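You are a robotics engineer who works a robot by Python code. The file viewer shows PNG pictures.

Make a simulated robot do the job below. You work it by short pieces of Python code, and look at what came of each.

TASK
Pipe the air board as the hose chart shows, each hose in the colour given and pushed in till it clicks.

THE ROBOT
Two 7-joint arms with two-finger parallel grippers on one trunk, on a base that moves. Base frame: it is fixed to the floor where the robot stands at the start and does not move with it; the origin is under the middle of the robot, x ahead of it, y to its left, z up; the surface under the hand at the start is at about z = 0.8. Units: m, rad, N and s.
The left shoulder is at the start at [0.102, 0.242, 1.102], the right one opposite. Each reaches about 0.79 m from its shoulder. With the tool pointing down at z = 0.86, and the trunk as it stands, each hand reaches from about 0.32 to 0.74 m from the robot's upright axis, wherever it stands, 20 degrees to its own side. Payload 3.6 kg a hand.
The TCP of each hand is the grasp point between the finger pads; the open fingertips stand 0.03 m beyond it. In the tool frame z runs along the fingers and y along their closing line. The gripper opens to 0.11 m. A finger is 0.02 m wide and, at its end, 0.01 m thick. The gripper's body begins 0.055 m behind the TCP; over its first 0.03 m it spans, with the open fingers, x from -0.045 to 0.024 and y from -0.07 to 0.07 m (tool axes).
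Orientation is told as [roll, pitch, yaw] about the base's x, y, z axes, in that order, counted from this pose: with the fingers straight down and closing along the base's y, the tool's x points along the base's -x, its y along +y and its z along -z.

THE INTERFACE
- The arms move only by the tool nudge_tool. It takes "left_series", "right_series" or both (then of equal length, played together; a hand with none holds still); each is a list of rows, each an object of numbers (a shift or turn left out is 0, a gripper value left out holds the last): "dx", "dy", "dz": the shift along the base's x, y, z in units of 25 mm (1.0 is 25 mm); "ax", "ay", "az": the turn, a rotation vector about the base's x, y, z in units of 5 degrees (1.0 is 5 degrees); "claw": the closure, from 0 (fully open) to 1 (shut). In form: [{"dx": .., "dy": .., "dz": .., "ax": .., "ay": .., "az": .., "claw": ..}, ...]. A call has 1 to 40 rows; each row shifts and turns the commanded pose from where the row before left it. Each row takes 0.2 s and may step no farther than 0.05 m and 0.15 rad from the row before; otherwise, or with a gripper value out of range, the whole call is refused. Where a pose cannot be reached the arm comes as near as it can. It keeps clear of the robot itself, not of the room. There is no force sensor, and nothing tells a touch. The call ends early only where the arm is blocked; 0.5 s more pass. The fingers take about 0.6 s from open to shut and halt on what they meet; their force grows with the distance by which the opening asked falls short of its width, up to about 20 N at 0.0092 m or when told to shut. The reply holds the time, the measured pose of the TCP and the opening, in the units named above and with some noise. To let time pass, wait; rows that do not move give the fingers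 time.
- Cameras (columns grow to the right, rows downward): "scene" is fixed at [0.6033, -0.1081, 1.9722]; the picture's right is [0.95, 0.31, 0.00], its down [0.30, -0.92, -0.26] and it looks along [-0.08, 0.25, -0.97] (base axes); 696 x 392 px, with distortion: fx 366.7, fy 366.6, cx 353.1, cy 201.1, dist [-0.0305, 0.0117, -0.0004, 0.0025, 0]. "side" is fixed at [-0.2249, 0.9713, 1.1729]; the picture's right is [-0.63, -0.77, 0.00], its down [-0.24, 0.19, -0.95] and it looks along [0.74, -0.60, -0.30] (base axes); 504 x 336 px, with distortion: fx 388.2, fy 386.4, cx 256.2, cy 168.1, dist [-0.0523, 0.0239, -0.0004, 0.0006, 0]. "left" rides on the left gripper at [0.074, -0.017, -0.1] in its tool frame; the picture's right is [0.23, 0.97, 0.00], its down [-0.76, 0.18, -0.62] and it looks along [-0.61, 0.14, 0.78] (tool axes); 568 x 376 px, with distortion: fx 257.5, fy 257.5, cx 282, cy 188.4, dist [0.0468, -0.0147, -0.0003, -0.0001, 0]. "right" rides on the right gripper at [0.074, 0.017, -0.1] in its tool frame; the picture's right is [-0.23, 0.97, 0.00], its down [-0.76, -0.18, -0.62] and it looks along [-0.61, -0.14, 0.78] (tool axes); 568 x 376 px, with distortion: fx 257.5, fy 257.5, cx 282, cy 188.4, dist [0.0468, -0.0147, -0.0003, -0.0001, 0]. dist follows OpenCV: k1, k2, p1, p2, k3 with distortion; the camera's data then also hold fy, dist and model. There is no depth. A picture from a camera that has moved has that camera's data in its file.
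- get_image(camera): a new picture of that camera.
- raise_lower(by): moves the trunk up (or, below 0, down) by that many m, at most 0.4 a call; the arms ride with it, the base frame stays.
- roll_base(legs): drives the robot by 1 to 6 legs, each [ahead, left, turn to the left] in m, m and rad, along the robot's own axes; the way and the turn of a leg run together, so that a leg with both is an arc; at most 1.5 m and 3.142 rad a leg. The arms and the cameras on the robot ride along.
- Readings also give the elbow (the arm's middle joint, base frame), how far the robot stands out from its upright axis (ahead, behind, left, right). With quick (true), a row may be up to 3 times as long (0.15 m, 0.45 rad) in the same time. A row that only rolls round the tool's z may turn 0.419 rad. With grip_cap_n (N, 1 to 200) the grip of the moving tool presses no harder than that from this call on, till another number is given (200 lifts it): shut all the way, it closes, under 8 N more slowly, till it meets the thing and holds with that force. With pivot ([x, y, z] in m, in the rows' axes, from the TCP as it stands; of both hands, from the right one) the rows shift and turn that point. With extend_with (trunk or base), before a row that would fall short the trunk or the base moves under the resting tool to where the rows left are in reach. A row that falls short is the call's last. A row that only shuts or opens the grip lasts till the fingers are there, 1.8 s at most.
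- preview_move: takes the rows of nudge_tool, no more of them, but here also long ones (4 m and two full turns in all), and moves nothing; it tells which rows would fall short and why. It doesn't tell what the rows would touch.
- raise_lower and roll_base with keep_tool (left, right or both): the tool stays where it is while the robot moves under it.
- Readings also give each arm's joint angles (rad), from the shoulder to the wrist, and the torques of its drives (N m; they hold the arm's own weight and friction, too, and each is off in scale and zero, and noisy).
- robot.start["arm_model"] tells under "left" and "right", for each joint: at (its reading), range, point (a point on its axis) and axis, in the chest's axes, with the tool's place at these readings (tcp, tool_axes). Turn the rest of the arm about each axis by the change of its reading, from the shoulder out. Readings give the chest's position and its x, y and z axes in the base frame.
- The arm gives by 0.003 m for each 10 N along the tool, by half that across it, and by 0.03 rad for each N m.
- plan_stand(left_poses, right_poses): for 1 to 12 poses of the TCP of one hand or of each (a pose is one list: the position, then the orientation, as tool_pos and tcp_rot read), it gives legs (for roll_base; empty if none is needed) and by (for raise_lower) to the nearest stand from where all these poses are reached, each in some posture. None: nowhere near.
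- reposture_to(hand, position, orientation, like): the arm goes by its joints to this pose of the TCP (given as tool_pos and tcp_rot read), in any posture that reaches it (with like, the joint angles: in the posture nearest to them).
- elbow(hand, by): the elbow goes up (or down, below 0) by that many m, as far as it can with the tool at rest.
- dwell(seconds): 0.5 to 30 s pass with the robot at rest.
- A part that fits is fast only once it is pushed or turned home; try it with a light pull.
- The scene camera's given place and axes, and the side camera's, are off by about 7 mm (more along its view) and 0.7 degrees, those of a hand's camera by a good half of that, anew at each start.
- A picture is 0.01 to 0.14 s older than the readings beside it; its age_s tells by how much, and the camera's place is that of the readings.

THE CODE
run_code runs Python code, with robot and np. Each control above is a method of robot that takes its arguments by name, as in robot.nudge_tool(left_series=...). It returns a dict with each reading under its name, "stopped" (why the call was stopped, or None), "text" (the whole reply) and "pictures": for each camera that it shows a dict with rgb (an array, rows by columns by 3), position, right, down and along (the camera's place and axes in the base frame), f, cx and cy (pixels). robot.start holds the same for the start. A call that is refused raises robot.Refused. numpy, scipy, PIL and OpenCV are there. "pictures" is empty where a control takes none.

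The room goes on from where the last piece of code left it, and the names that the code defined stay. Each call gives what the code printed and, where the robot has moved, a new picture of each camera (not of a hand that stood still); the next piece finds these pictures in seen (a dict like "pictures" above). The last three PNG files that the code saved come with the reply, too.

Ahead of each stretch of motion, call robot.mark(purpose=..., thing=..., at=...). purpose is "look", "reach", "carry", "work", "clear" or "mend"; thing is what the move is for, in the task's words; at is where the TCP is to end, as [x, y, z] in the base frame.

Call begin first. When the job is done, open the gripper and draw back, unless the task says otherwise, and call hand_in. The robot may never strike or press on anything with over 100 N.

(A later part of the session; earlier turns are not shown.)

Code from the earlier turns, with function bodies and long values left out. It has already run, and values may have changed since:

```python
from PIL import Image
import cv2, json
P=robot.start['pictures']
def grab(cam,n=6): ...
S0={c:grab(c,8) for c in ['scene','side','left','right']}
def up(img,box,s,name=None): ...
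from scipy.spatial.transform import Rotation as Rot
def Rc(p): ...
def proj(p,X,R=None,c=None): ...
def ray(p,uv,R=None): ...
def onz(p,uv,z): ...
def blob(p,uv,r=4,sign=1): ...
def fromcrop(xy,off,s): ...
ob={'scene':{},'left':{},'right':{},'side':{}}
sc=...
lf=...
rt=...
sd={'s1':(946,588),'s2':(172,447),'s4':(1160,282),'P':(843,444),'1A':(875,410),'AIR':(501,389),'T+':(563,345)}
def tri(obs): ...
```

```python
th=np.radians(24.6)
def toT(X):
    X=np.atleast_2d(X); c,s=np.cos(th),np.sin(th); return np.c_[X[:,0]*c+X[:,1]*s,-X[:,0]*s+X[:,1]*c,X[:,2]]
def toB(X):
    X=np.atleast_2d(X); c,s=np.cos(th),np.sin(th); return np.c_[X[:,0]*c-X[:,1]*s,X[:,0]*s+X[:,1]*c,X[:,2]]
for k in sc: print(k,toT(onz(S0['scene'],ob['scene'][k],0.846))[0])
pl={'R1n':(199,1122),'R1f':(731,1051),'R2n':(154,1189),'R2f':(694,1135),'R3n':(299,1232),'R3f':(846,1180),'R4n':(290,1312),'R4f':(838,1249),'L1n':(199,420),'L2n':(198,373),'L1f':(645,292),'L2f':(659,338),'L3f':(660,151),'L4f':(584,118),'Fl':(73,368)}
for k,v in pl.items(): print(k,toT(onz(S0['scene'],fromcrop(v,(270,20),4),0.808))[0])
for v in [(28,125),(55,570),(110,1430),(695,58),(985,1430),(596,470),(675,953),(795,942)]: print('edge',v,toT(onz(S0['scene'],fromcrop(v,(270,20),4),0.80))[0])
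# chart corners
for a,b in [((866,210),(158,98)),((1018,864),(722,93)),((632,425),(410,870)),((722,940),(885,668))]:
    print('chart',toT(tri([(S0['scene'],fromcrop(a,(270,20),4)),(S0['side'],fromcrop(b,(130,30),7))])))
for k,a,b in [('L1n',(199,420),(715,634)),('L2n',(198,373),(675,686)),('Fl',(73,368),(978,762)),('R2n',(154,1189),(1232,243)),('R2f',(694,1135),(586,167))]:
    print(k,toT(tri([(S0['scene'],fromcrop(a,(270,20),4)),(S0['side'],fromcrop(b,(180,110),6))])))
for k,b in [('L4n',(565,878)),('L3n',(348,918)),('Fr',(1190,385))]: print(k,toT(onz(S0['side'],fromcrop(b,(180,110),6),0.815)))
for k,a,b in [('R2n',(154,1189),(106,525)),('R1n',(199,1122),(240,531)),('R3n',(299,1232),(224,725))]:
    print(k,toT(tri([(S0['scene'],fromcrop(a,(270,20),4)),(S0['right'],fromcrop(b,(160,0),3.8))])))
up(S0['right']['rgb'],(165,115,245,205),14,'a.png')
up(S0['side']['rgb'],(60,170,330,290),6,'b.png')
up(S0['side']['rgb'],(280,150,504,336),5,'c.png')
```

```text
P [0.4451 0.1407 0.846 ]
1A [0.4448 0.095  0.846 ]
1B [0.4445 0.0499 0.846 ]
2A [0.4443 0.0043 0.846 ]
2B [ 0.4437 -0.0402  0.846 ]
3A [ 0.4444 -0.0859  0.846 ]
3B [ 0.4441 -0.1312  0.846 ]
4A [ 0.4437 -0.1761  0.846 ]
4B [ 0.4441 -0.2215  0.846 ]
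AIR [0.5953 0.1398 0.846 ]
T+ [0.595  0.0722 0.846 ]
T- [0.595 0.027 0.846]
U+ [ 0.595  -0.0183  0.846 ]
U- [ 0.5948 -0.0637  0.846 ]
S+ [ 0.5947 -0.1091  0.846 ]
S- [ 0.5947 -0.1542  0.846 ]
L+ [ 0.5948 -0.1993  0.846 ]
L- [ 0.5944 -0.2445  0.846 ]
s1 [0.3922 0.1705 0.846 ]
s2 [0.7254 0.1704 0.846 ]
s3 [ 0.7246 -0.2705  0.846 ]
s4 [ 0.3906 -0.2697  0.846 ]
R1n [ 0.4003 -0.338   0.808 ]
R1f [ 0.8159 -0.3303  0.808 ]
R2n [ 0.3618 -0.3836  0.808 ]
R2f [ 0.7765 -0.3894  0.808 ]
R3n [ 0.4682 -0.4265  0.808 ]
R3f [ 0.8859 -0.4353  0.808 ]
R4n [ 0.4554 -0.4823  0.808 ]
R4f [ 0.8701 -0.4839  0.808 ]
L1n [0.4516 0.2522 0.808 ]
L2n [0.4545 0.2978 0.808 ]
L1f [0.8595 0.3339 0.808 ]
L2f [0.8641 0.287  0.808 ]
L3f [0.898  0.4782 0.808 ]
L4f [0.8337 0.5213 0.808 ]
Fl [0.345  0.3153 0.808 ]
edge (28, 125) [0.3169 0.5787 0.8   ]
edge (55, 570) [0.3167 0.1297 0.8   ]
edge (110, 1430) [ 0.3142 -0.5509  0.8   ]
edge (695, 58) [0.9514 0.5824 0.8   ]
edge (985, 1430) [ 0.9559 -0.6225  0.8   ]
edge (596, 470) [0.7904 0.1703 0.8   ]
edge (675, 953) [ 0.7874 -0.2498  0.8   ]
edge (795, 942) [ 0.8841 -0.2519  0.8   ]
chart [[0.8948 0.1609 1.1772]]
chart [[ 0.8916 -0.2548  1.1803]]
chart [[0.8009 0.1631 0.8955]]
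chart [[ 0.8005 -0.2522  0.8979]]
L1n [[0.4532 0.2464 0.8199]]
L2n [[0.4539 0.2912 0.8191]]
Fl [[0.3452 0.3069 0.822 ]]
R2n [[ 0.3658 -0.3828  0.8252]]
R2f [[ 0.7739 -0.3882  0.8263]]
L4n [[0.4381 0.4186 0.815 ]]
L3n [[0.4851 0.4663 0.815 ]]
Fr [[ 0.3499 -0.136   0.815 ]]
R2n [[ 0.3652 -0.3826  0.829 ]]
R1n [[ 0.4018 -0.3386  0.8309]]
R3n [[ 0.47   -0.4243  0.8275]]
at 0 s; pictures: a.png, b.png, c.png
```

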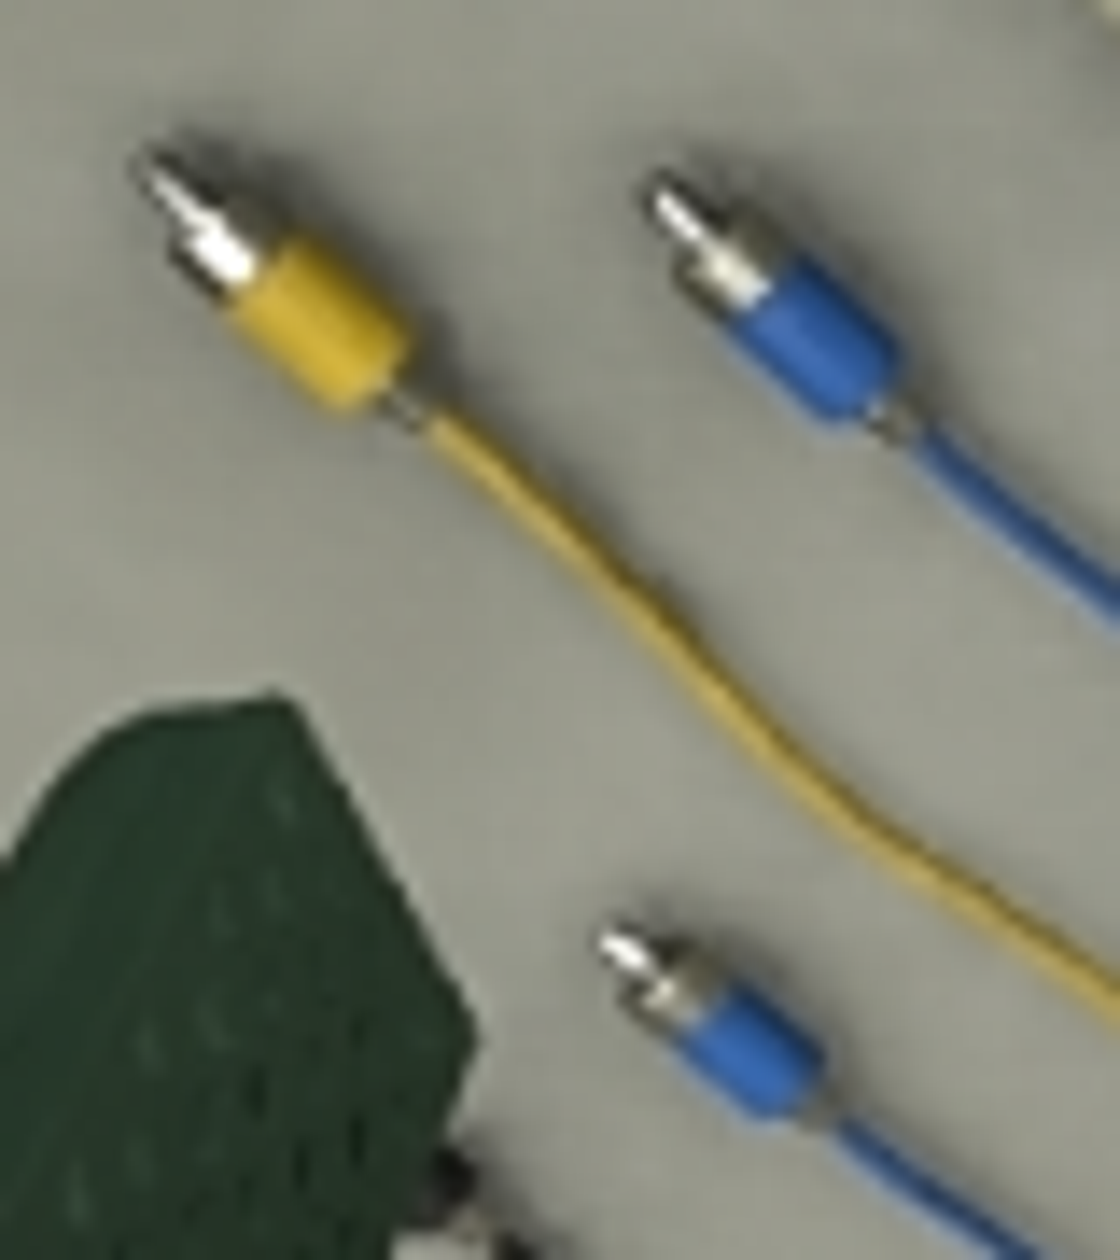

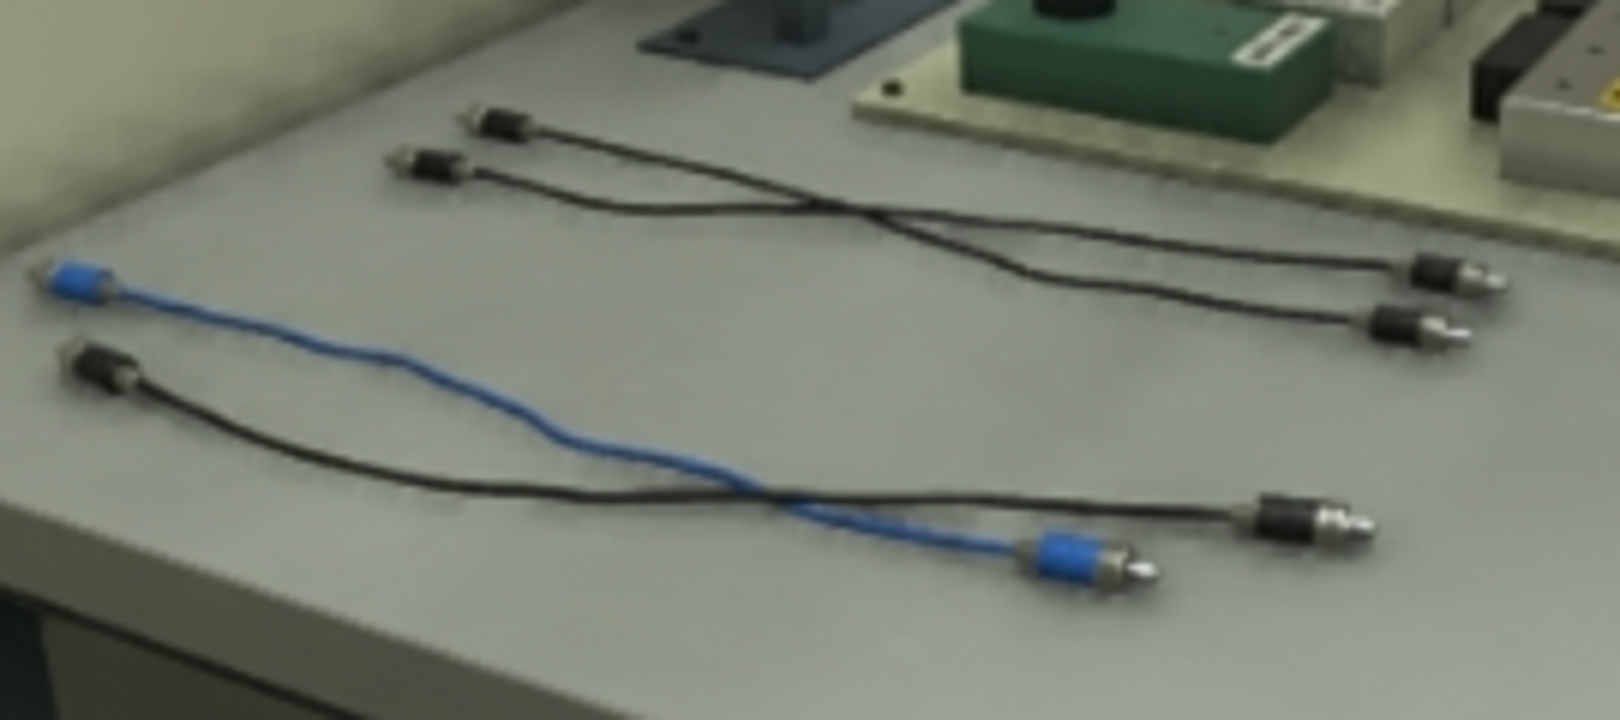

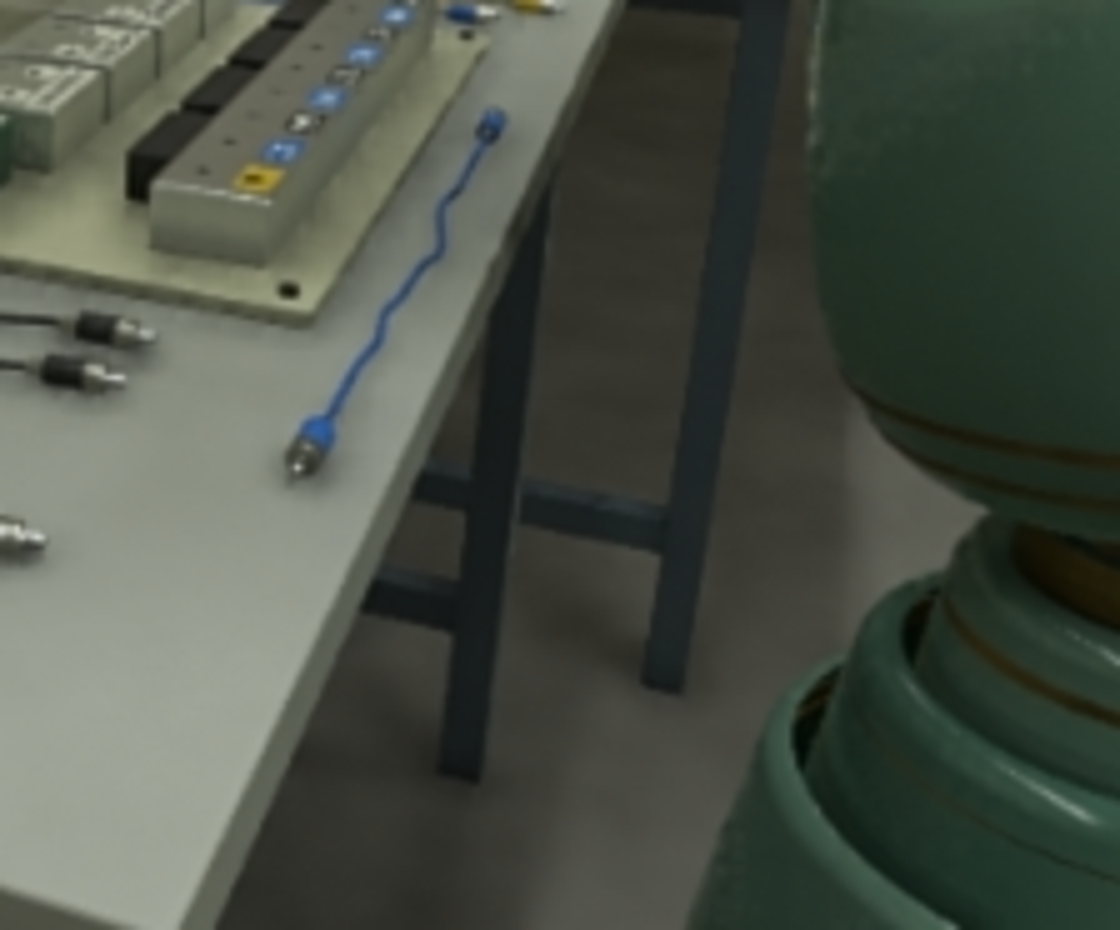

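```python
AM=robot.start['arm_model']
def nrm(v): v=np.array(v,float); return v/np.linalg.norm(v)
def rv(a,t):
    a=np.asarray(a); K=np.array([[0,-a[2],a[1]],[a[2],0,-a[0]],[-a[1],a[0],0]]); return np.eye(3)+np.sin(t)*K+(1-np.cos(t))*K@K
def orth(R): u,_,vt=np.linalg.svd(R); return u@vt
class Arm:
    def __init__(s,m):
        s.q0=np.array(m['at']); s.lim=np.array(m['range']); s.p=np.array(m['point']); s.a=np.array([nrm(a) for a in m['axis']])
        s.tcp=np.array(m['tcp']); s.R0=orth(np.array(m['tool_axes']).T); s.S=s.p[1]; s.W=s.p[5]
        s.wt=s.R0.T@(s.W-s.tcp)
    def fk(s,q,full=False):
        R=np.eye(3);t=np.zeros(3);ax=[];pt=[]
        for i in range(7):
            ax.append(R@s.a[i]); pt.append(R@s.p[i]+t)
            Ri=rv(s.a[i],q[i]-s.q0[i]); t=t+R@(s.p[i]-Ri@s.p[i]); R=R@Ri
        P=R@s.tcp+t; Rt=R@s.R0
        return (P,Rt,np.array(ax),np.array(pt)) if full else (P,Rt)
    def dec(s,R,a,b,c):
        # R = rv(a,t1) rv(b,t2) rv(c,t3)
        q=R@c; ab=a@b; al=(ab*(b@c)-a@q)/(ab*ab-1); be=(ab*(a@q)-b@c)/(ab*ab-1); cr=np.cross(a,b)
        g2=(1-al*al-be*be-2*al*be*ab)/(cr@cr)
        if g2<0: return []
        out=[]
        def s1(w,u,v):
            u=u-w*(w@u); v=v-w*(w@v); return np.arctan2(w@np.cross(u,v),u@v)
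        for sg in (1,-1):
            z=al*a+be*b+sg*np.sqrt(g2)*cr
            t2=s1(b,c,z); t1=s1(a,z,q); R3=(rv(a,t1)@rv(b,t2)).T@R
            e=nrm(np.cross(c,b)); out.append((t1,t2,s1(c,e,R3@e)))
        return out
    def ik(s,P,R,n=36):
        W=P+R@s.wt; d=np.linalg.norm(W-s.S)
        w=s.a[3]; u=s.W-s.p[3]; v=s.S-s.p[3]; up_=u-w*(w@u); vp=v-w*(w@v); d2=d*d-(w@(u-v))**2
        c=(up_@up_+vp@vp-d2)/(2*np.linalg.norm(up_)*np.linalg.norm(vp))
        if abs(c)>1: return []
        t0=np.arctan2(w@np.cross(up_,vp),up_@vp); sols=[]
        wrap=lambda x,i:(x-s.lim[i].mean()+np.pi)%(2*np.pi)-np.pi+s.lim[i].mean()
        q4s=[wrap(s.q0[3]+t0+sg*np.arccos(c),3) for sg in (1,-1)]
        q4=max(q4s,key=lambda x:x if x<=s.lim[3,1] else -9)
        if not s.lim[3,0]<=q4<=s.lim[3,1]: return []
        R4=rv(w,q4-s.q0[3]); W4=s.p[3]+R4@u; a=nrm(W4-s.S); b=nrm(W-s.S)
        def fr(a,e):
            y=nrm(e-a*(a@e)); return np.c_[a,y,np.cross(a,y)]
        Ra=fr(b,np.array([0,0,-1.]))@fr(a,s.p[3]-s.S).T
        for ph in np.linspace(-np.pi,np.pi,n,endpoint=False):
            Rs=rv(b,ph)@Ra
            for t in s.dec(Rs,*s.a[:3]):
                qa=[wrap(s.q0[i]+t[i],i) for i in range(3)]
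                if any(not s.lim[i,0]<=qa[i]<=s.lim[i,1] for i in range(3)): continue
                Rw=(Rs@R4).T@R@s.R0.T
                for tw in s.dec(Rw,*s.a[4:]):
                    qb=[wrap(s.q0[4+i]+tw[i],4+i) for i in range(3)]
                    q=np.array(qa+[q4]+qb)
                    m=np.min(np.minimum(q-s.lim[:,0],s.lim[:,1]-q))
                    if m>=0: sols.append((ph,q,m,s.S+Rs@(s.p[3]-s.S)))
        return sols
ARM={h:Arm(AM[h]) for h in ('left','right')}
R_DOWN=np.diag([-1.,1,-1])
def rpy2R(r): return Rot.from_euler('xyz',r).as_matrix()@R_DOWN
def R2rpy(R): return Rot.from_matrix(R@R_DOWN.T).as_euler('xyz')
st=robot.start
CR0=orth(np.array(st['chest axes']).T); CP0=np.array(st['chest position'])
for h in ARM:
    P_,R_=ARM[h].fk(st[h+'_joint angles']); print(h,CP0+CR0@P_,R2rpy(CR0@R_),ARM[h].wt)
    so=ARM[h].ik(P_,R_); print([(round(np.degrees(x[0])),x[1].round(2)) for x in so][::3])
def Rz(a): return rv([0,0,1.],a)
RT=Rz(th)
def chest(stance):
    u,v,hd=stance; Rb=Rz(np.radians(hd)); return np.array([u,v,0])+Rb@CP0, Rb@CR0
def pickR(az,al):
    # az: tip direction in the table frame (deg); al: angle between fingers and plug axis
    a=np.array([np.cos(np.radians(az)),np.sin(np.radians(az)),0]); n=np.array([0,0,1.]); return toolR(a,n,al)
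def insR(az,al):
    # az: the direction the hand leans to
    n=np.array([np.cos(np.radians(az)),np.sin(np.radians(az)),0]); return toolR(np.array([0,0,-1.]),n,al)
def toolR(a,n,al):
    c,s=np.cos(np.radians(al)),np.sin(np.radians(al)); z=c*a-s*n; x=s*a+c*n; return np.c_[x,np.cross(z,x),z]
G=np.array([-0.005,0,0.025])
def feas(h,stance,g,R,n=36):
    cp,cr=chest(stance); return ARM[h].ik(cr.T@(np.array(g)-R@G-cp),cr.T@R,n)
def show(h,stance,g,R):
    so=feas(h,stance,g,R); out=''
    for br in (1,-1):
        x=[s for s in so if np.sign(s[1][5])==br]
        if x:
            b=max(x,key=lambda s:s[2]); out+=f'\n   br{br:+d} sw {[int(round(np.degrees(s[0]))) for s in x]} best {b[2]:.2f} {b[1].round(2)}'
    return out
for h in ARM:
    sg=1 if h=='left' else -1
    print(h,'far pick',show(h,(0.08,0,sg*-10),(0.82,sg*0.1,0.82),pickR(0,45)))
    print(h,'near pick',show(h,(0.08,0,sg*10),(0.45,sg*0.1,0.82),pickR(180,45)))
    print(h,'cyl ins',show(h,(0.0,0,sg*-20),(0.595,0,0.87),insR(sg*90,45)))
    print(h,'man ins',show(h,(0.0,0,sg*20),(0.445,0,0.87),insR(180,45)))
```

```text
left [0.4226 0.3394 1.0778] [-0.      0.0007 -0.0003] [ 0.      0.0001 -0.19  ]
[(70, array([ 1.99,  1.19, -1.23,  2.  , -2.4 ,  2.68,  2.9 ])), (80, array([-0.76,  1.93,  1.44,  2.  ,  2.83, -2.37,  1.72])), (100, array([-0.16,  2.07,  0.69,  2.  ,  2.72, -1.94,  1.33])), (130, array([ 0.12,  2.46,  0.17,  2.  ,  2.83, -1.46,  0.84]))]
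right [ 0.4108 -0.0231  1.1034] [0.0006 0.0007 0.0007] [ 0.     -0.0001 -0.19  ]
[(-160, array([ 2.89,  0.13, -2.2 ,  1.78, -0.9 ,  1.43, -2.5 ])), (-130, array([ 2.53,  0.29, -1.77,  1.78,  2.81, -1.78,  1.94])), (-120, array([ 2.39,  0.3 , -1.61,  1.78, -1.62,  1.94, -2.3 ])), (-100, array([ 2.12,  0.27, -1.3 ,  1.78,  2.82, -2.32,  2.46]))]
left far pick 
   br+1 sw [-30, -20, -10, 0, 10, 20, 30, 40, 100, 110, 120, 130, 140] best 0.34 [ 0.82 -0.06 -0.06  1.49  2.48  1.57 -0.24]
   br-1 sw [-30, -20, -10, 0, 10, 20, 30, 40, 50, 60, 70, 80, 90, 100, 110, 120, 130, 140] best 1.01 [ 1.4   0.61 -1.36  1.49  0.91 -1.36 -1.55]
left near pick 
   br+1 sw [90, 100, 110, 120, 130, 140] best 0.16 [ 1.74  0.13 -1.9   1.37 -1.56  2.02 -2.84]
left cyl ins 
   br+1 sw [-140, -130, 20, 30, 40, 50, 60, 70, 80, 90, 100, 110, 110, 120, 120, 130, 140] best 0.74 [ 0.84  0.81 -0.46  1.77 -2.1   1.57  1.98]
   br-1 sw [-140, -130, 0, 10, 20, 30, 40, 50, 60, 70, 80, 90, 100, 110, 110, 140] best 0.74 [ 0.73  0.56 -0.16  1.77  1.93 -1.95 -0.11]
left man ins 
   br+1 sw [20, 50, 60, 70, 80, 130, 140] best 0.25 [ 1.22 -0.15 -1.5   1.93  2.52  2.34 -2.64]
   br-1 sw [20, 30, 40, 50, 60, 70, 80, 90, 100, 110, 120, 130, 140] best 0.25 [ 1.36 -0.15 -1.58  1.93  1.19 -2.26  2.33]
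right far pick 
   br+1 sw [-140, -130, -120, -110, -100, -40, -30, -20, -10, 0, 10, 20, 30] best 0.34 [ 0.82 -0.06 -0.06  1.49  2.48  1.57 -0.24]
   br-1 sw [-140, -130, -120, -110, -100, -90, -80, -70, -60, -50, -40, -30, -20, -10, 0, 10, 20, 30] best 1.02 [ 1.4   0.61 -1.36  1.49  0.91 -1.36 -1.55]
right near pick 
   br+1 sw [-140, -130, -120, -110, -100, -90] best 0.16 [ 1.74  0.13 -1.91  1.37 -1.56  2.02 -2.84]
right cyl ins 
   br+1 sw [-140, -130, -120, -120, -110, -110, -100, -90, -80, -70, -60, -50, -40, -30, -20, 130, 140] best 0.75 [ 1.61  1.1  -1.59  1.77 -1.39  0.9   2.09]
   br-1 sw [-140, -110, -110, -100, -90, -80, -70, -60, -50, -40, -30, -20, -10, 0, 130, 140] best 0.75 [ 1.11  1.01 -0.91  1.77  2.06 -1.22 -0.37]
right man ins 
   br+1 sw [-140, -130, -80, -70, -60, -50, -20] best 0.25 [ 1.22 -0.15 -1.5   1.93  2.52  2.34 -2.64]
   br-1 sw [-140, -130, -120, -110, -100, -90, -80, -70, -60, -50, -40, -30, -20] best 0.25 [ 1.36 -0.15 -1.58  1.93  1.19 -2.26  2.33]
at 0 s; pictures: none, as the robot has not moved
```

```python
def toolpose(r,h): return np.array(r[h+'_tool_pos']), rpy2R(r[h+'_tcp_rot'])
def overlay(p,lines,box,s,name=None,R=None,c=None):
    im=np.array(up(p['rgb'],box,s))
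    for L,col in lines:
        uv=(proj(p,np.array(L),R,c)-np.array(box[:2])+.5)*s-.5
        if len(uv)==1: cv2.circle(im,tuple(np.round(uv[0]).astype(int)),3,col,1)
        else: cv2.polylines(im,[np.round(uv*8).astype(np.int32)],False,col,1,cv2.LINE_AA,3)
    if name: Image.fromarray(im).save(name)
    return im
for h,nm in (('left','a.png'),('right','b.png')):
    P_,R_=toolpose(st,h); L=[]
    for y in (-0.055,0.055):
        L.append(([P_+R_@np.array([x,y,z]) for x,z in [(-.01,-.04),(-.01,.03),(.01,.03),(.01,-.04)]],(255,0,0)))
    overlay(S0[h],L,(60,90,500,300),3.6,nm)
for nm,xy in dict(tip=(140,160),hex0=(205,228),sl0=(262,272),sl1=(378,380),fer=(428,425),w0=(228,308),w1=(300,232),h0=(170,250),h1=(235,195)).items():
    print(nm,toT(onz(S0['right'],fromcrop(xy,(165,115),14),0.82))*1000)
up(S0['right']['rgb'],(295,0,345,30),20,'c.png')
```

```text
tip [[ 341.9542 -387.602   820.    ]]
hex0 [[ 351.5726 -388.5641  820.    ]]
sl0 [[ 358.9667 -387.8513  820.    ]]
sl1 [[ 376.0102 -388.2489  820.    ]]
fer [[ 383.4586 -388.2629  820.    ]]
w0 [[ 359.5249 -394.5848  820.    ]]
w1 [[ 358.373  -380.4529  820.    ]]
h0 [[ 350.9071 -393.9117  820.    ]]
h1 [[ 351.039  -382.6219  820.    ]]
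at 0 s; pictures: a.png, b.png, c.png
```

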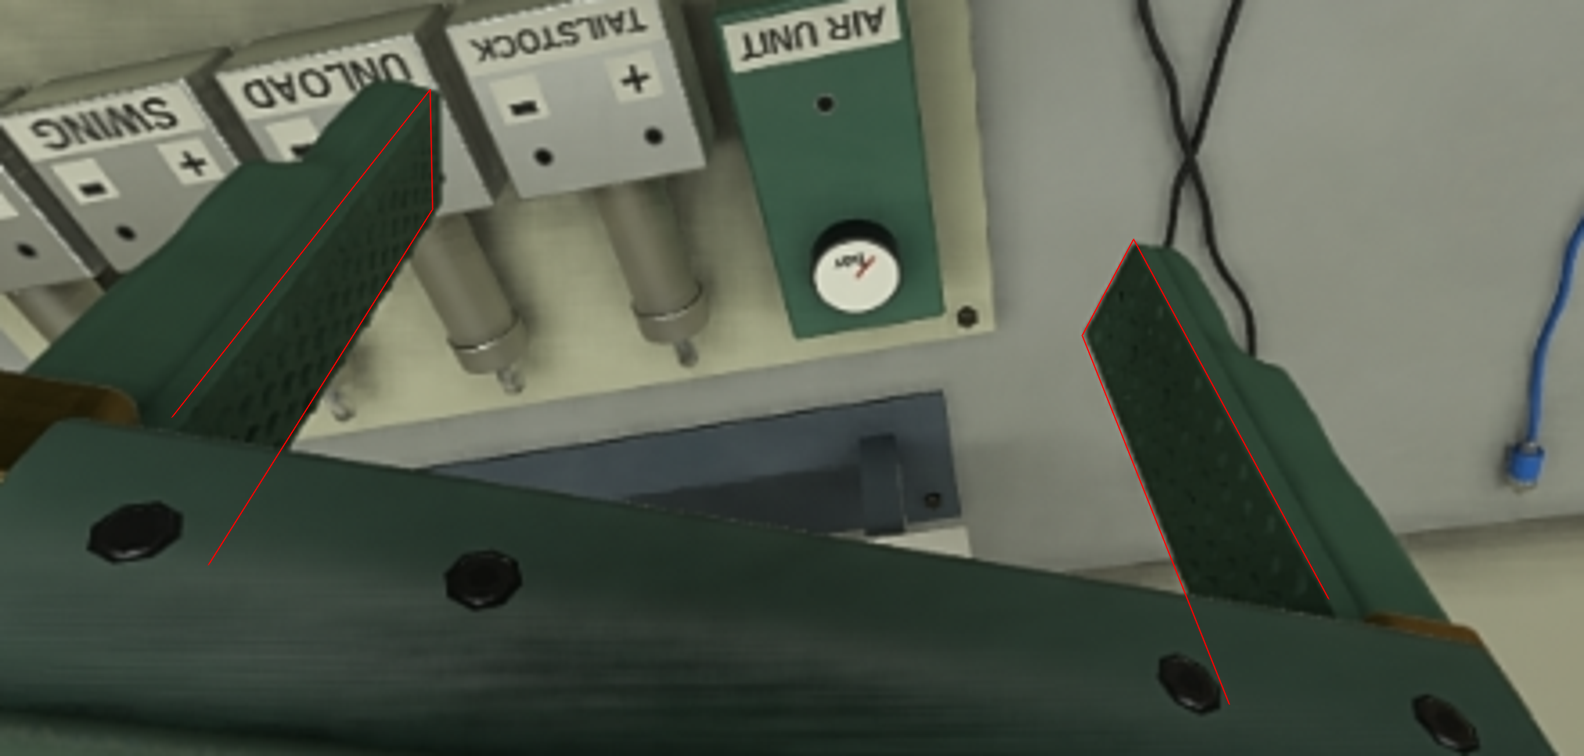

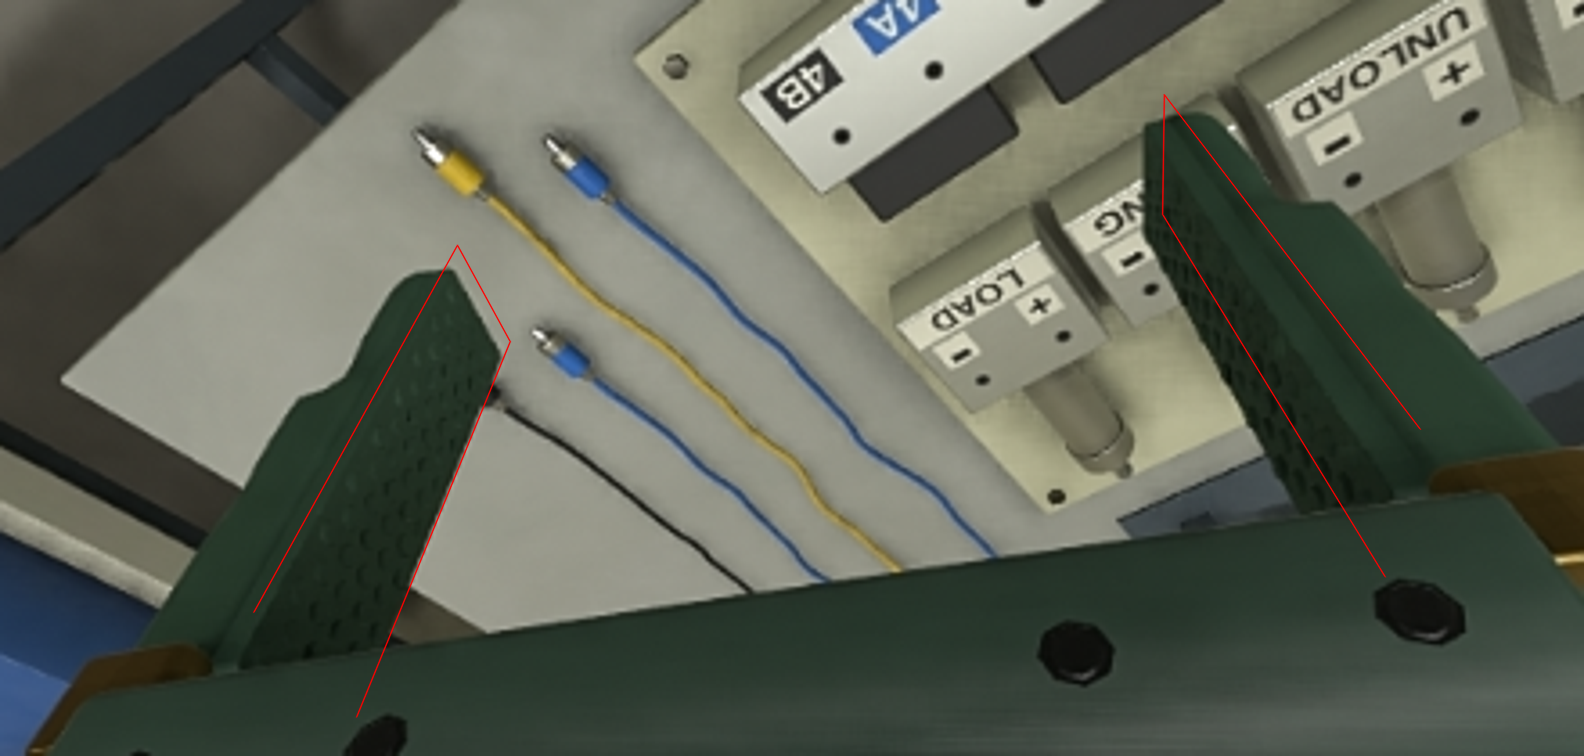

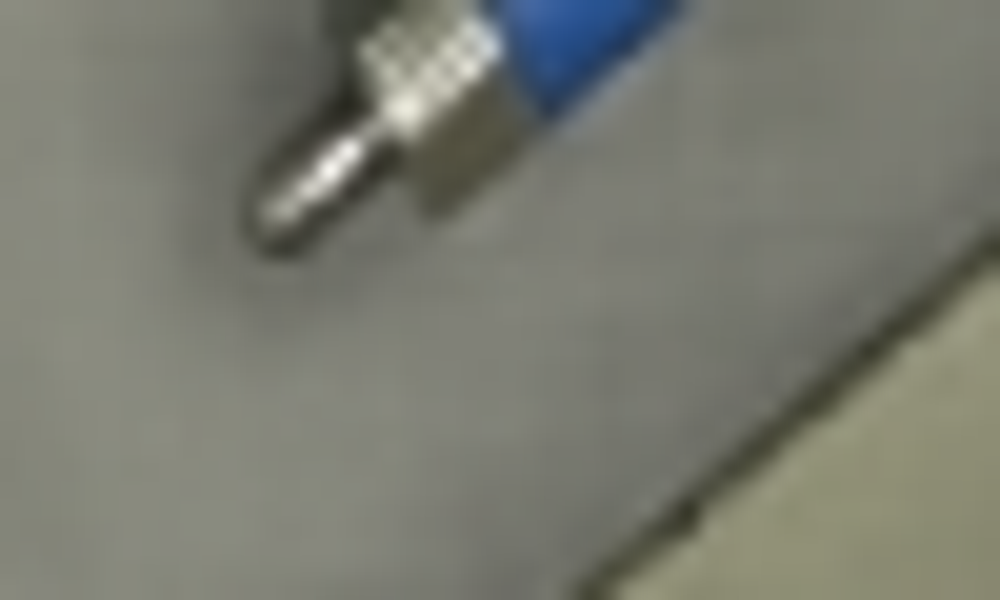

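```python
def circ(c,r,z): return [np.array([c[0]+r*np.cos(a),c[1]+r*np.sin(a),z]) for a in np.linspace(0,2*np.pi,40)]
overlay(S0['scene'],[(circ((0,0),0.275,0.05),(255,0,0)),(circ((0,0),0.16,0.8),(0,255,255))],(60,60,340,392),4,'a.png')
L=[(circ((0,0),r,z),(255,0,0)) for r,z in [(0.16,0.8),(0.16,0.6),(0.2,0.4)]]
overlay(S0['side'],L,(0,0,504,336),3,'b.png')
up(S0['right']['rgb'],(0,0,284,376),3.5,'c.png')
print('legs',toT(onz(S0['side'],[[372,305],[413,288]],0.0)))
print('right table',toT(onz(S0['side'],[[276,120],[436,134]],0.8)))
print('table right end',toT(onz(S0['side'],[[264,124],[407,137]],0.812)),toT(onz(S0['right'],[[77,196]],0.812)))
print('table left end',toT(onz(S0['side'],[[10,237]],0.812)))
print('wood',toT(onz(S0['scene'],[[290,40],[438,22]],0.75)))
print('green',toT(onz(S0['scene'],[[97,103],[103,0],[0,112]],0.0)))
```

```text
legs [[ 0.3814 -0.6408  0.    ]
 [ 0.2179 -0.8678  0.    ]]
right table [[ 0.9813 -0.8548  0.8   ]
 [ 0.2171 -0.8668  0.8   ]]
table right end [[ 0.9667 -0.6759  0.812 ]
 [ 0.3235 -0.6904  0.812 ]] [[ 0.3222 -0.6587  0.812 ]]
table left end [[0.9367 0.5828 0.812 ]]
wood [[0.3642 0.6626 0.75  ]
 [0.9593 0.6818 0.75  ]]
green [[-0.9301  0.9727  0.    ]
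 [-0.9544  1.7542  0.    ]
 [-1.5291  0.9812  0.    ]]
at 0 s; pictures: a.png, b.png, c.png
```

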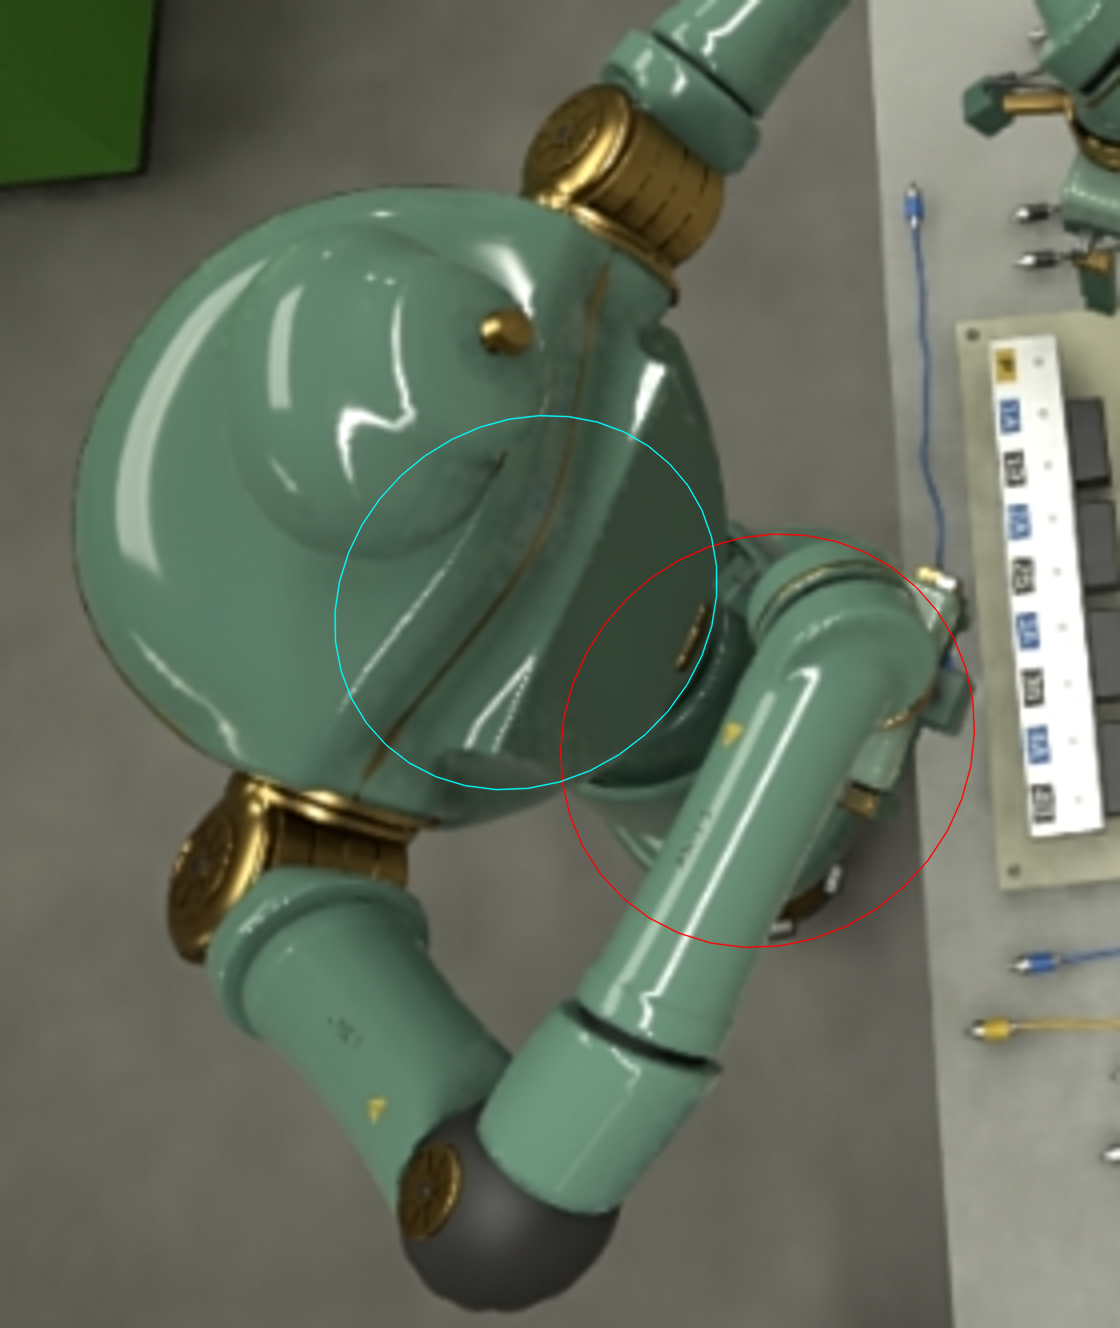

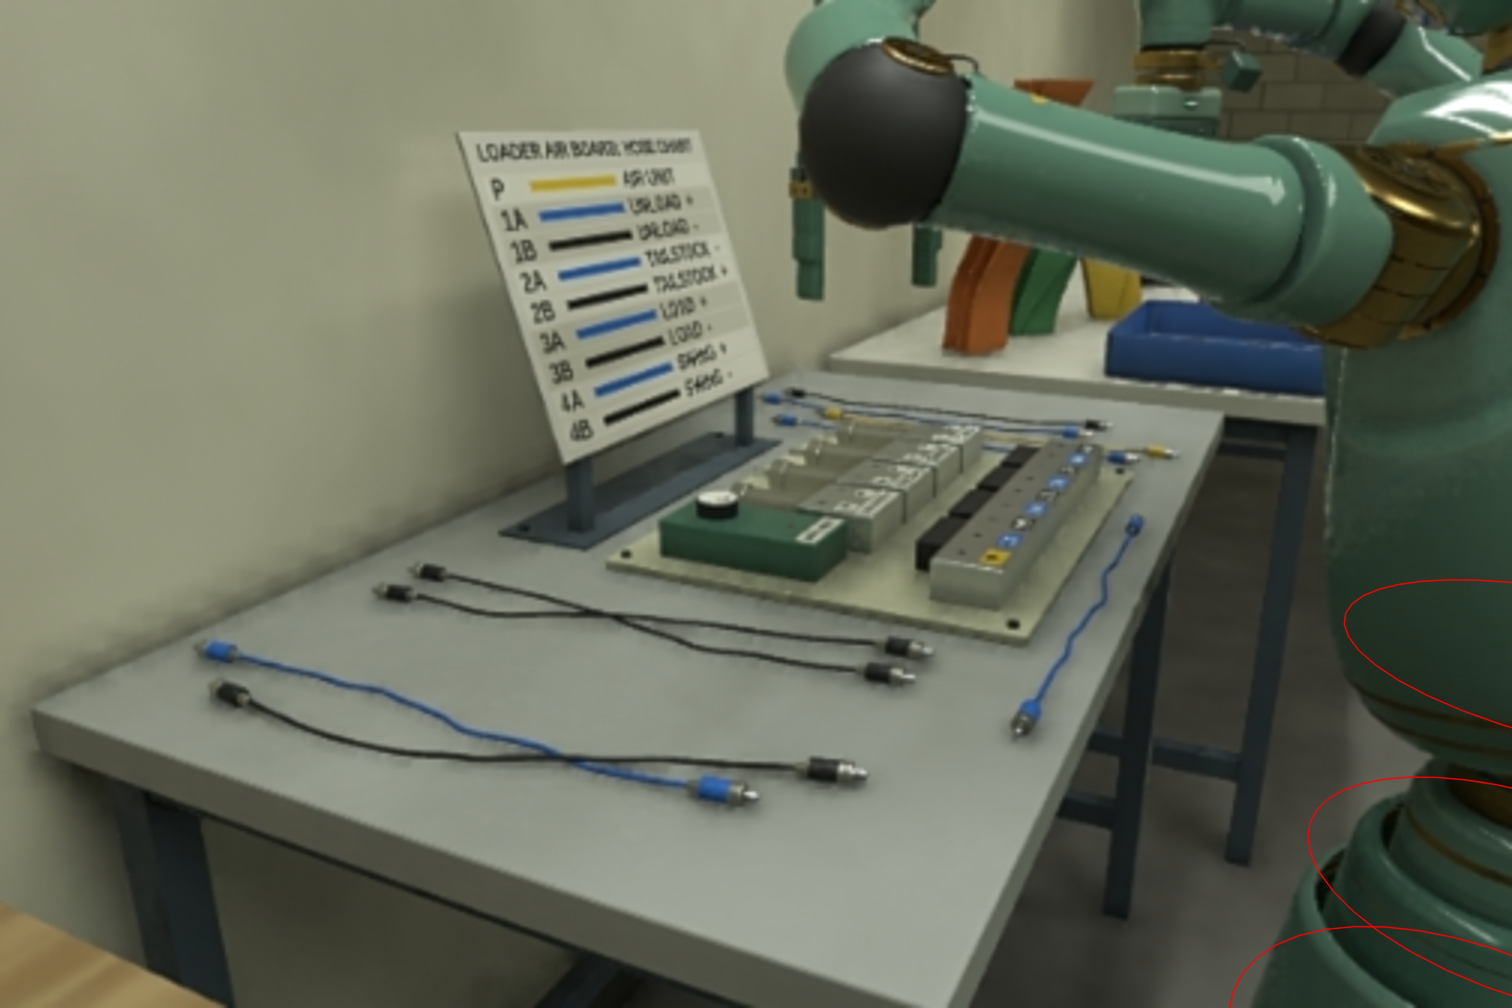

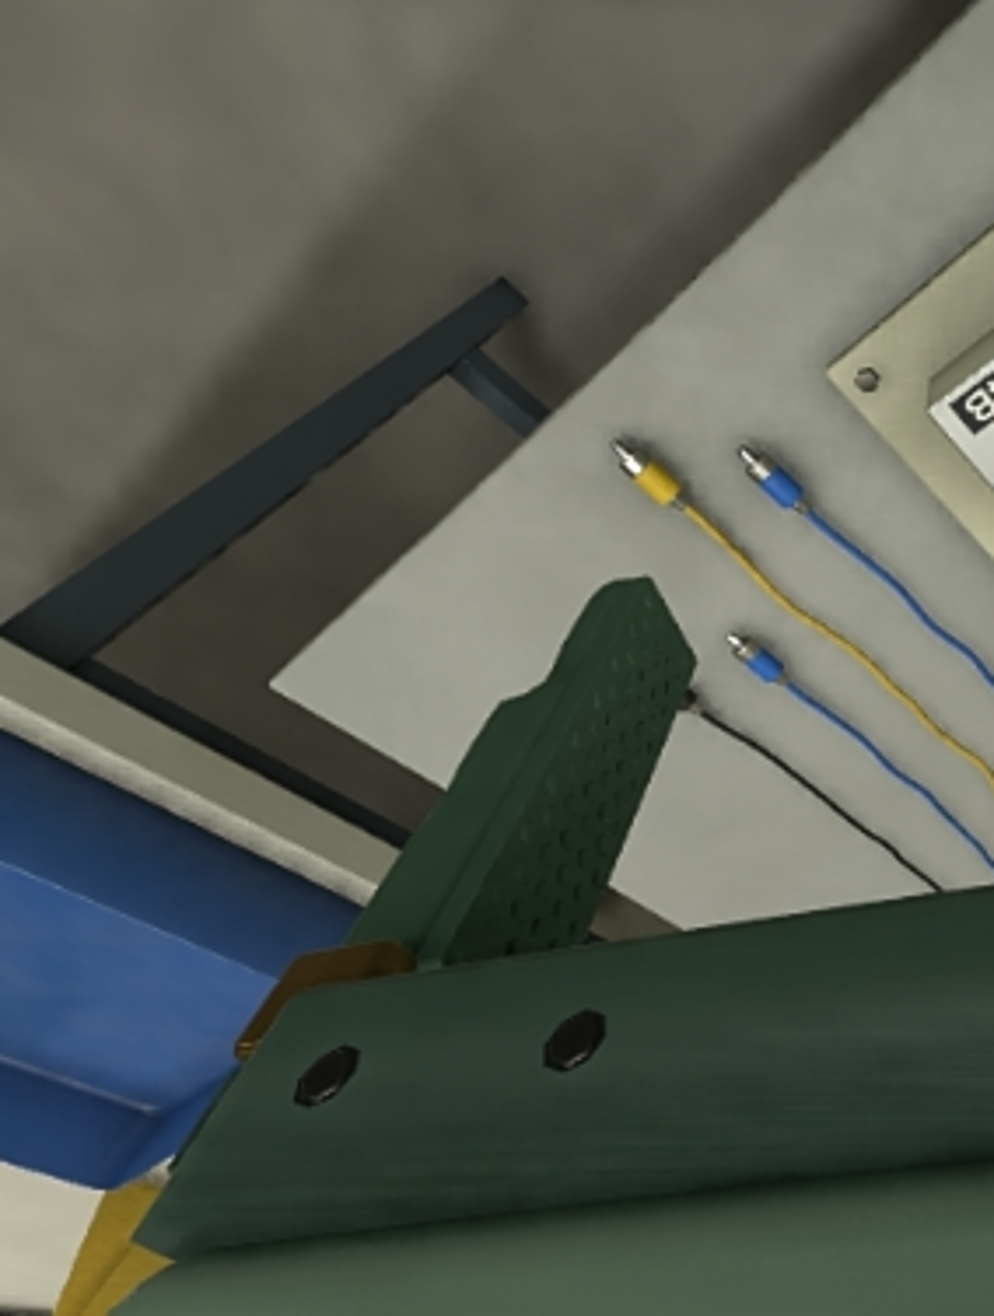

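```python
r=robot.get_image(camera='left'); print(r.keys()); print(r['text'])
RS=[robot.get_image(camera='left') for i in range(5)]
for x in RS: print(x.get('left_tool_pos'),x.get('left_tcp_rot'),x.get('left_joint angles'),x['pictures']['left']['position'],x['pictures']['left']['along'],x.get('t'))
ZT=0.812; ZP=0.848; RAD=0.0065
ALPHA={'left':45,'right':70}; FLIP={'left':False,'right':True}
def graspPose(h,sh,a,n,h0=0.001,clear=0.004):
    # sh: plug shoulder on the axis; a: tip direction; n: 'up at the pick'
    al=np.radians(ALPHA[h]); c,s=np.cos(al),np.sin(al); z=c*a-s*n; e=s*a+c*n
    corner=np.array(sh)+a*(-clear-0.02*s)+n*(-RAD+h0)
    x=-e if FLIP[h] else e
    return corner-0.03*z+0.01*e, np.c_[x,np.cross(z,x),z]
def dirv(az): return np.array([np.cos(np.radians(az)),np.sin(np.radians(az)),0.])
UP=np.array([0,0,1.])
def pickPose(h,c,az,**k): return graspPose(h,np.array([c[0],c[1],ZT+RAD])+dirv(az)*0.0165,dirv(az),UP,**k)
def insPose(h,p,az,hov=0): return graspPose(h,np.array([p[0],p[1],ZP+hov]),-UP,dirv(az))
def feas2(h,stance,pose,n=36):
    cp,cr=chest(stance); return ARM[h].ik(cr.T@(pose[0]-cp),cr.T@pose[1],n)
def show2(h,stance,pose,brs=(1,-1)):
    so=feas2(h,stance,pose); out=''
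    for br in brs:
        x=[s for s in so if np.sign(s[1][5])==br and s[1][0]>0]
        if x:
            b=max(x,key=lambda s:s[2]); out+=f'\n   br{br:+d} sw {[int(round(np.degrees(s[0]))) for s in x if s[2]>0.1]} best {b[2]:.2f} {b[1].round(2)}'
    return out
for hd in (-25,-15):
  print('--- heading',hd)
  for nm,n_,f_ in [('R4',(0.457,-0.482),(0.868,-0.484)),('R2',(0.364,-0.385),(0.775,-0.389)),('L3',(0.485,0.466),(0.895,0.475))]:
    s_=(0.04,n_[1]+0.02,hd)
    print(nm,'L',show2('left',s_,pickPose('left',f_,0),(-1,)),'\n R',show2('right',s_,pickPose('right',n_,180)))
  for vm,vc in [(-0.135,-0.248),(-0.045,0.068)]:
    s_=(-0.03,vm+0.1,hd)
    print('ins L',show2('left',s_,insPose('left',(0.595,vc),90),(-1,)),'\n R',show2('right',s_,insPose('right',(0.445,vm),180)))
```

```text
dict_keys(['stopped', 'text', 'taken', 'pictures'])
taken
None None None [0.3486 0.3242 1.1772] [ 0.6068  0.1404 -0.7823] None
None None None [0.3486 0.3242 1.1772] [ 0.6068  0.1404 -0.7823] None
None None None [0.3486 0.3242 1.1772] [ 0.6068  0.1404 -0.7823] None
None None None [0.3486 0.3242 1.1772] [ 0.6068  0.1404 -0.7823] None
None None None [0.3486 0.3242 1.1772] [ 0.6068  0.1404 -0.7823] None
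--- heading -25
R4 L 
   br-1 sw [-40, -30, -20, -10, 0, 10, 20, 30, 40, 50, 60, 70, 80, 90, 100, 110, 120, 130] best 0.99 [ 1.56  0.59 -1.57  1.14  1.01 -1.21 -1.52] 
 R 
R2 L 
   br-1 sw [-20, -10, 0, 10, 20, 30, 40, 50, 60, 70, 80, 90, 100, 110, 120, 130] best 0.89 [ 0.97  0.53 -0.73  1.62  0.73 -1.77 -1.55] 
 R 
   br+1 sw [-120, -110, -100, -90, -80, -70] best 0.16 [ 1.54 -0.24 -1.6   1.5  -2.18  2.06  0.63]
   br-1 sw [-120, -110, -100, -90, -80, -70] best 0.16 [ 1.54 -0.24 -1.6   1.5   2.35 -2.06 -1.12]
L3 L 
   br-1 sw [-130, -50, -40, -30, -20, -10, 0, 10, 20, 30, 40, 50, 60, 70, 80, 90, 100, 110, 120, 130] best 0.94 [ 1.48  0.54 -1.37  0.98  0.95 -1.16 -1.71] 
 R 
ins L 
   br-1 sw [-20, -10, 0, 10, 20, 30, 40, 50, 60, 70, 80, 90, 100, 110, 120] best 0.97 [ 1.37  0.57 -1.15  1.4   1.83 -1.12 -0.18] 
 R 
   br+1 sw [-130, -120, -110, -100, -90, -80, -70, -60, -50, -40, -30, -20, -10, 0] best 0.47 [ 1.38  0.11 -1.83  2.05  2.38  1.88  1.02]
   br-1 sw [-140, -130, -120, -110, -100, -90, -80, -70, -60, -50, -40, -30, -20, -10, 0] best 0.47 [ 1.38  0.11 -1.83  2.05  0.44 -1.88 -0.91]
ins L 
   br-1 sw [-140, -130, 0, 10, 20, 30, 40, 50, 60, 70, 80, 90, 100, 110] best 0.81 [ 0.67  0.66 -0.03  1.71  1.99 -1.95 -0.19] 
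 R 
   br+1 sw [-130, -120, -110, -100, -90, -80, -70, -60, -50, -40, -30, -20, -10, 0] best 0.47 [ 1.38  0.11 -1.83  2.05  2.38  1.88  1.02]
   br-1 sw [-140, -130, -120, -110, -100, -90, -80, -70, -60, -50, -40, -30, -20, -10, 0] best 0.47 [ 1.38  0.11 -1.83  2.05  0.44 -1.88 -0.91]
--- heading -15
R4 L 
   br-1 sw [-20, -10, 0, 10, 20, 30, 40, 50, 60, 70, 80, 90, 100, 110, 120, 130, 140] best 0.61 [ 1.58  0.21 -1.57  0.76  1.03 -1.08 -1.72] 
 R 
   br+1 sw [-140, -130, -120, -110, -100, -90, -80, -70] best 0.27 [ 1.59 -0.13 -1.56  1.27 -2.18  2.09  0.45]
   br-1 sw [-130, -120, -110, -100, -90, -80, -70, -60] best 0.27 [ 1.59 -0.13 -1.56  1.27  2.38 -2.09 -1.28]
R2 L 
   br-1 sw [-10, 0, 10, 20, 30, 40, 50, 60, 70, 80, 90, 100, 110, 120, 130, 140] best 0.83 [ 1.54  0.43 -1.58  1.39  0.99 -1.45 -1.28] 
 R 
   br+1 sw [-150, -140, -130, -120, -110, -100, -90, -80, -70] best 0.38 [ 1.55 -0.02 -1.59  1.7  -2.13  1.99  0.82]
   br-1 sw [-140, -130, -120, -110, -100, -90, -80, -70, -60] best 0.38 [ 1.55 -0.02 -1.59  1.7   2.33 -1.99 -1.01]
L3 L 
   br-1 sw [-130, -120, -60, -50, -40, -30, -20, -10, 0, 10, 20, 30, 40, 50, 60, 70, 80, 90, 100, 110, 120, 130, 140] best 0.39 [ 1.43  0.01 -0.7   0.43  0.45 -1.02 -2.17] 
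 R 
   br+1 sw [-130, -120, -110, -100, -90, -80, -70] best 0.21 [ 1.6  -0.19 -1.55  1.09 -2.2   2.12  0.32]
   br-1 sw [-130, -120, -110, -100, -90, -80, -70, -60] best 0.21 [ 1.6  -0.19 -1.55  1.09  2.39 -2.12 -1.37]
ins L 
   br-1 sw [0, 10, 20, 30, 40, 50, 60, 70, 80, 90, 100, 110, 120] best 0.69 [ 1.63  0.28 -1.55  1.12  2.14 -0.93 -0.44] 
 R 
   br+1 sw [-140, -130, -120, -110, -100, -90, -80, -70, -60, -50, -40, -30, -20, -10, 0, 10] best 0.33 [ 1.79  0.08 -2.19  2.19  2.49  2.13  1.42]
   br-1 sw [-150, -140, -130, -120, -110, -100, -90, -80, -70, -60, -50, -40, -30, -20, -10, 0, 10] best 0.33 [ 1.79  0.08 -2.19  2.19  0.82 -2.13 -0.25]
ins L 
   br-1 sw [-10, 0, 10, 20, 30, 40, 50, 60, 70, 80, 90, 100, 110] best 0.90 [ 0.95  0.59 -0.44  1.53  1.96 -1.76 -0.3 ] 
 R 
   br+1 sw [-140, -130, -120, -110, -100, -90, -80, -70, -60, -50, -40, -30, -20, -10, 0, 10] best 0.33 [ 1.79  0.08 -2.19  2.19  2.49  2.13  1.42]
   br-1 sw [-150, -140, -130, -120, -110, -100, -90, -80, -70, -60, -50, -40, -30, -20, -10, 0, 10] best 0.33 [ 1.79  0.08 -2.19  2.19  0.82 -2.13 -0.25]
at 0 s; pictures: none, as the robot has not moved
```

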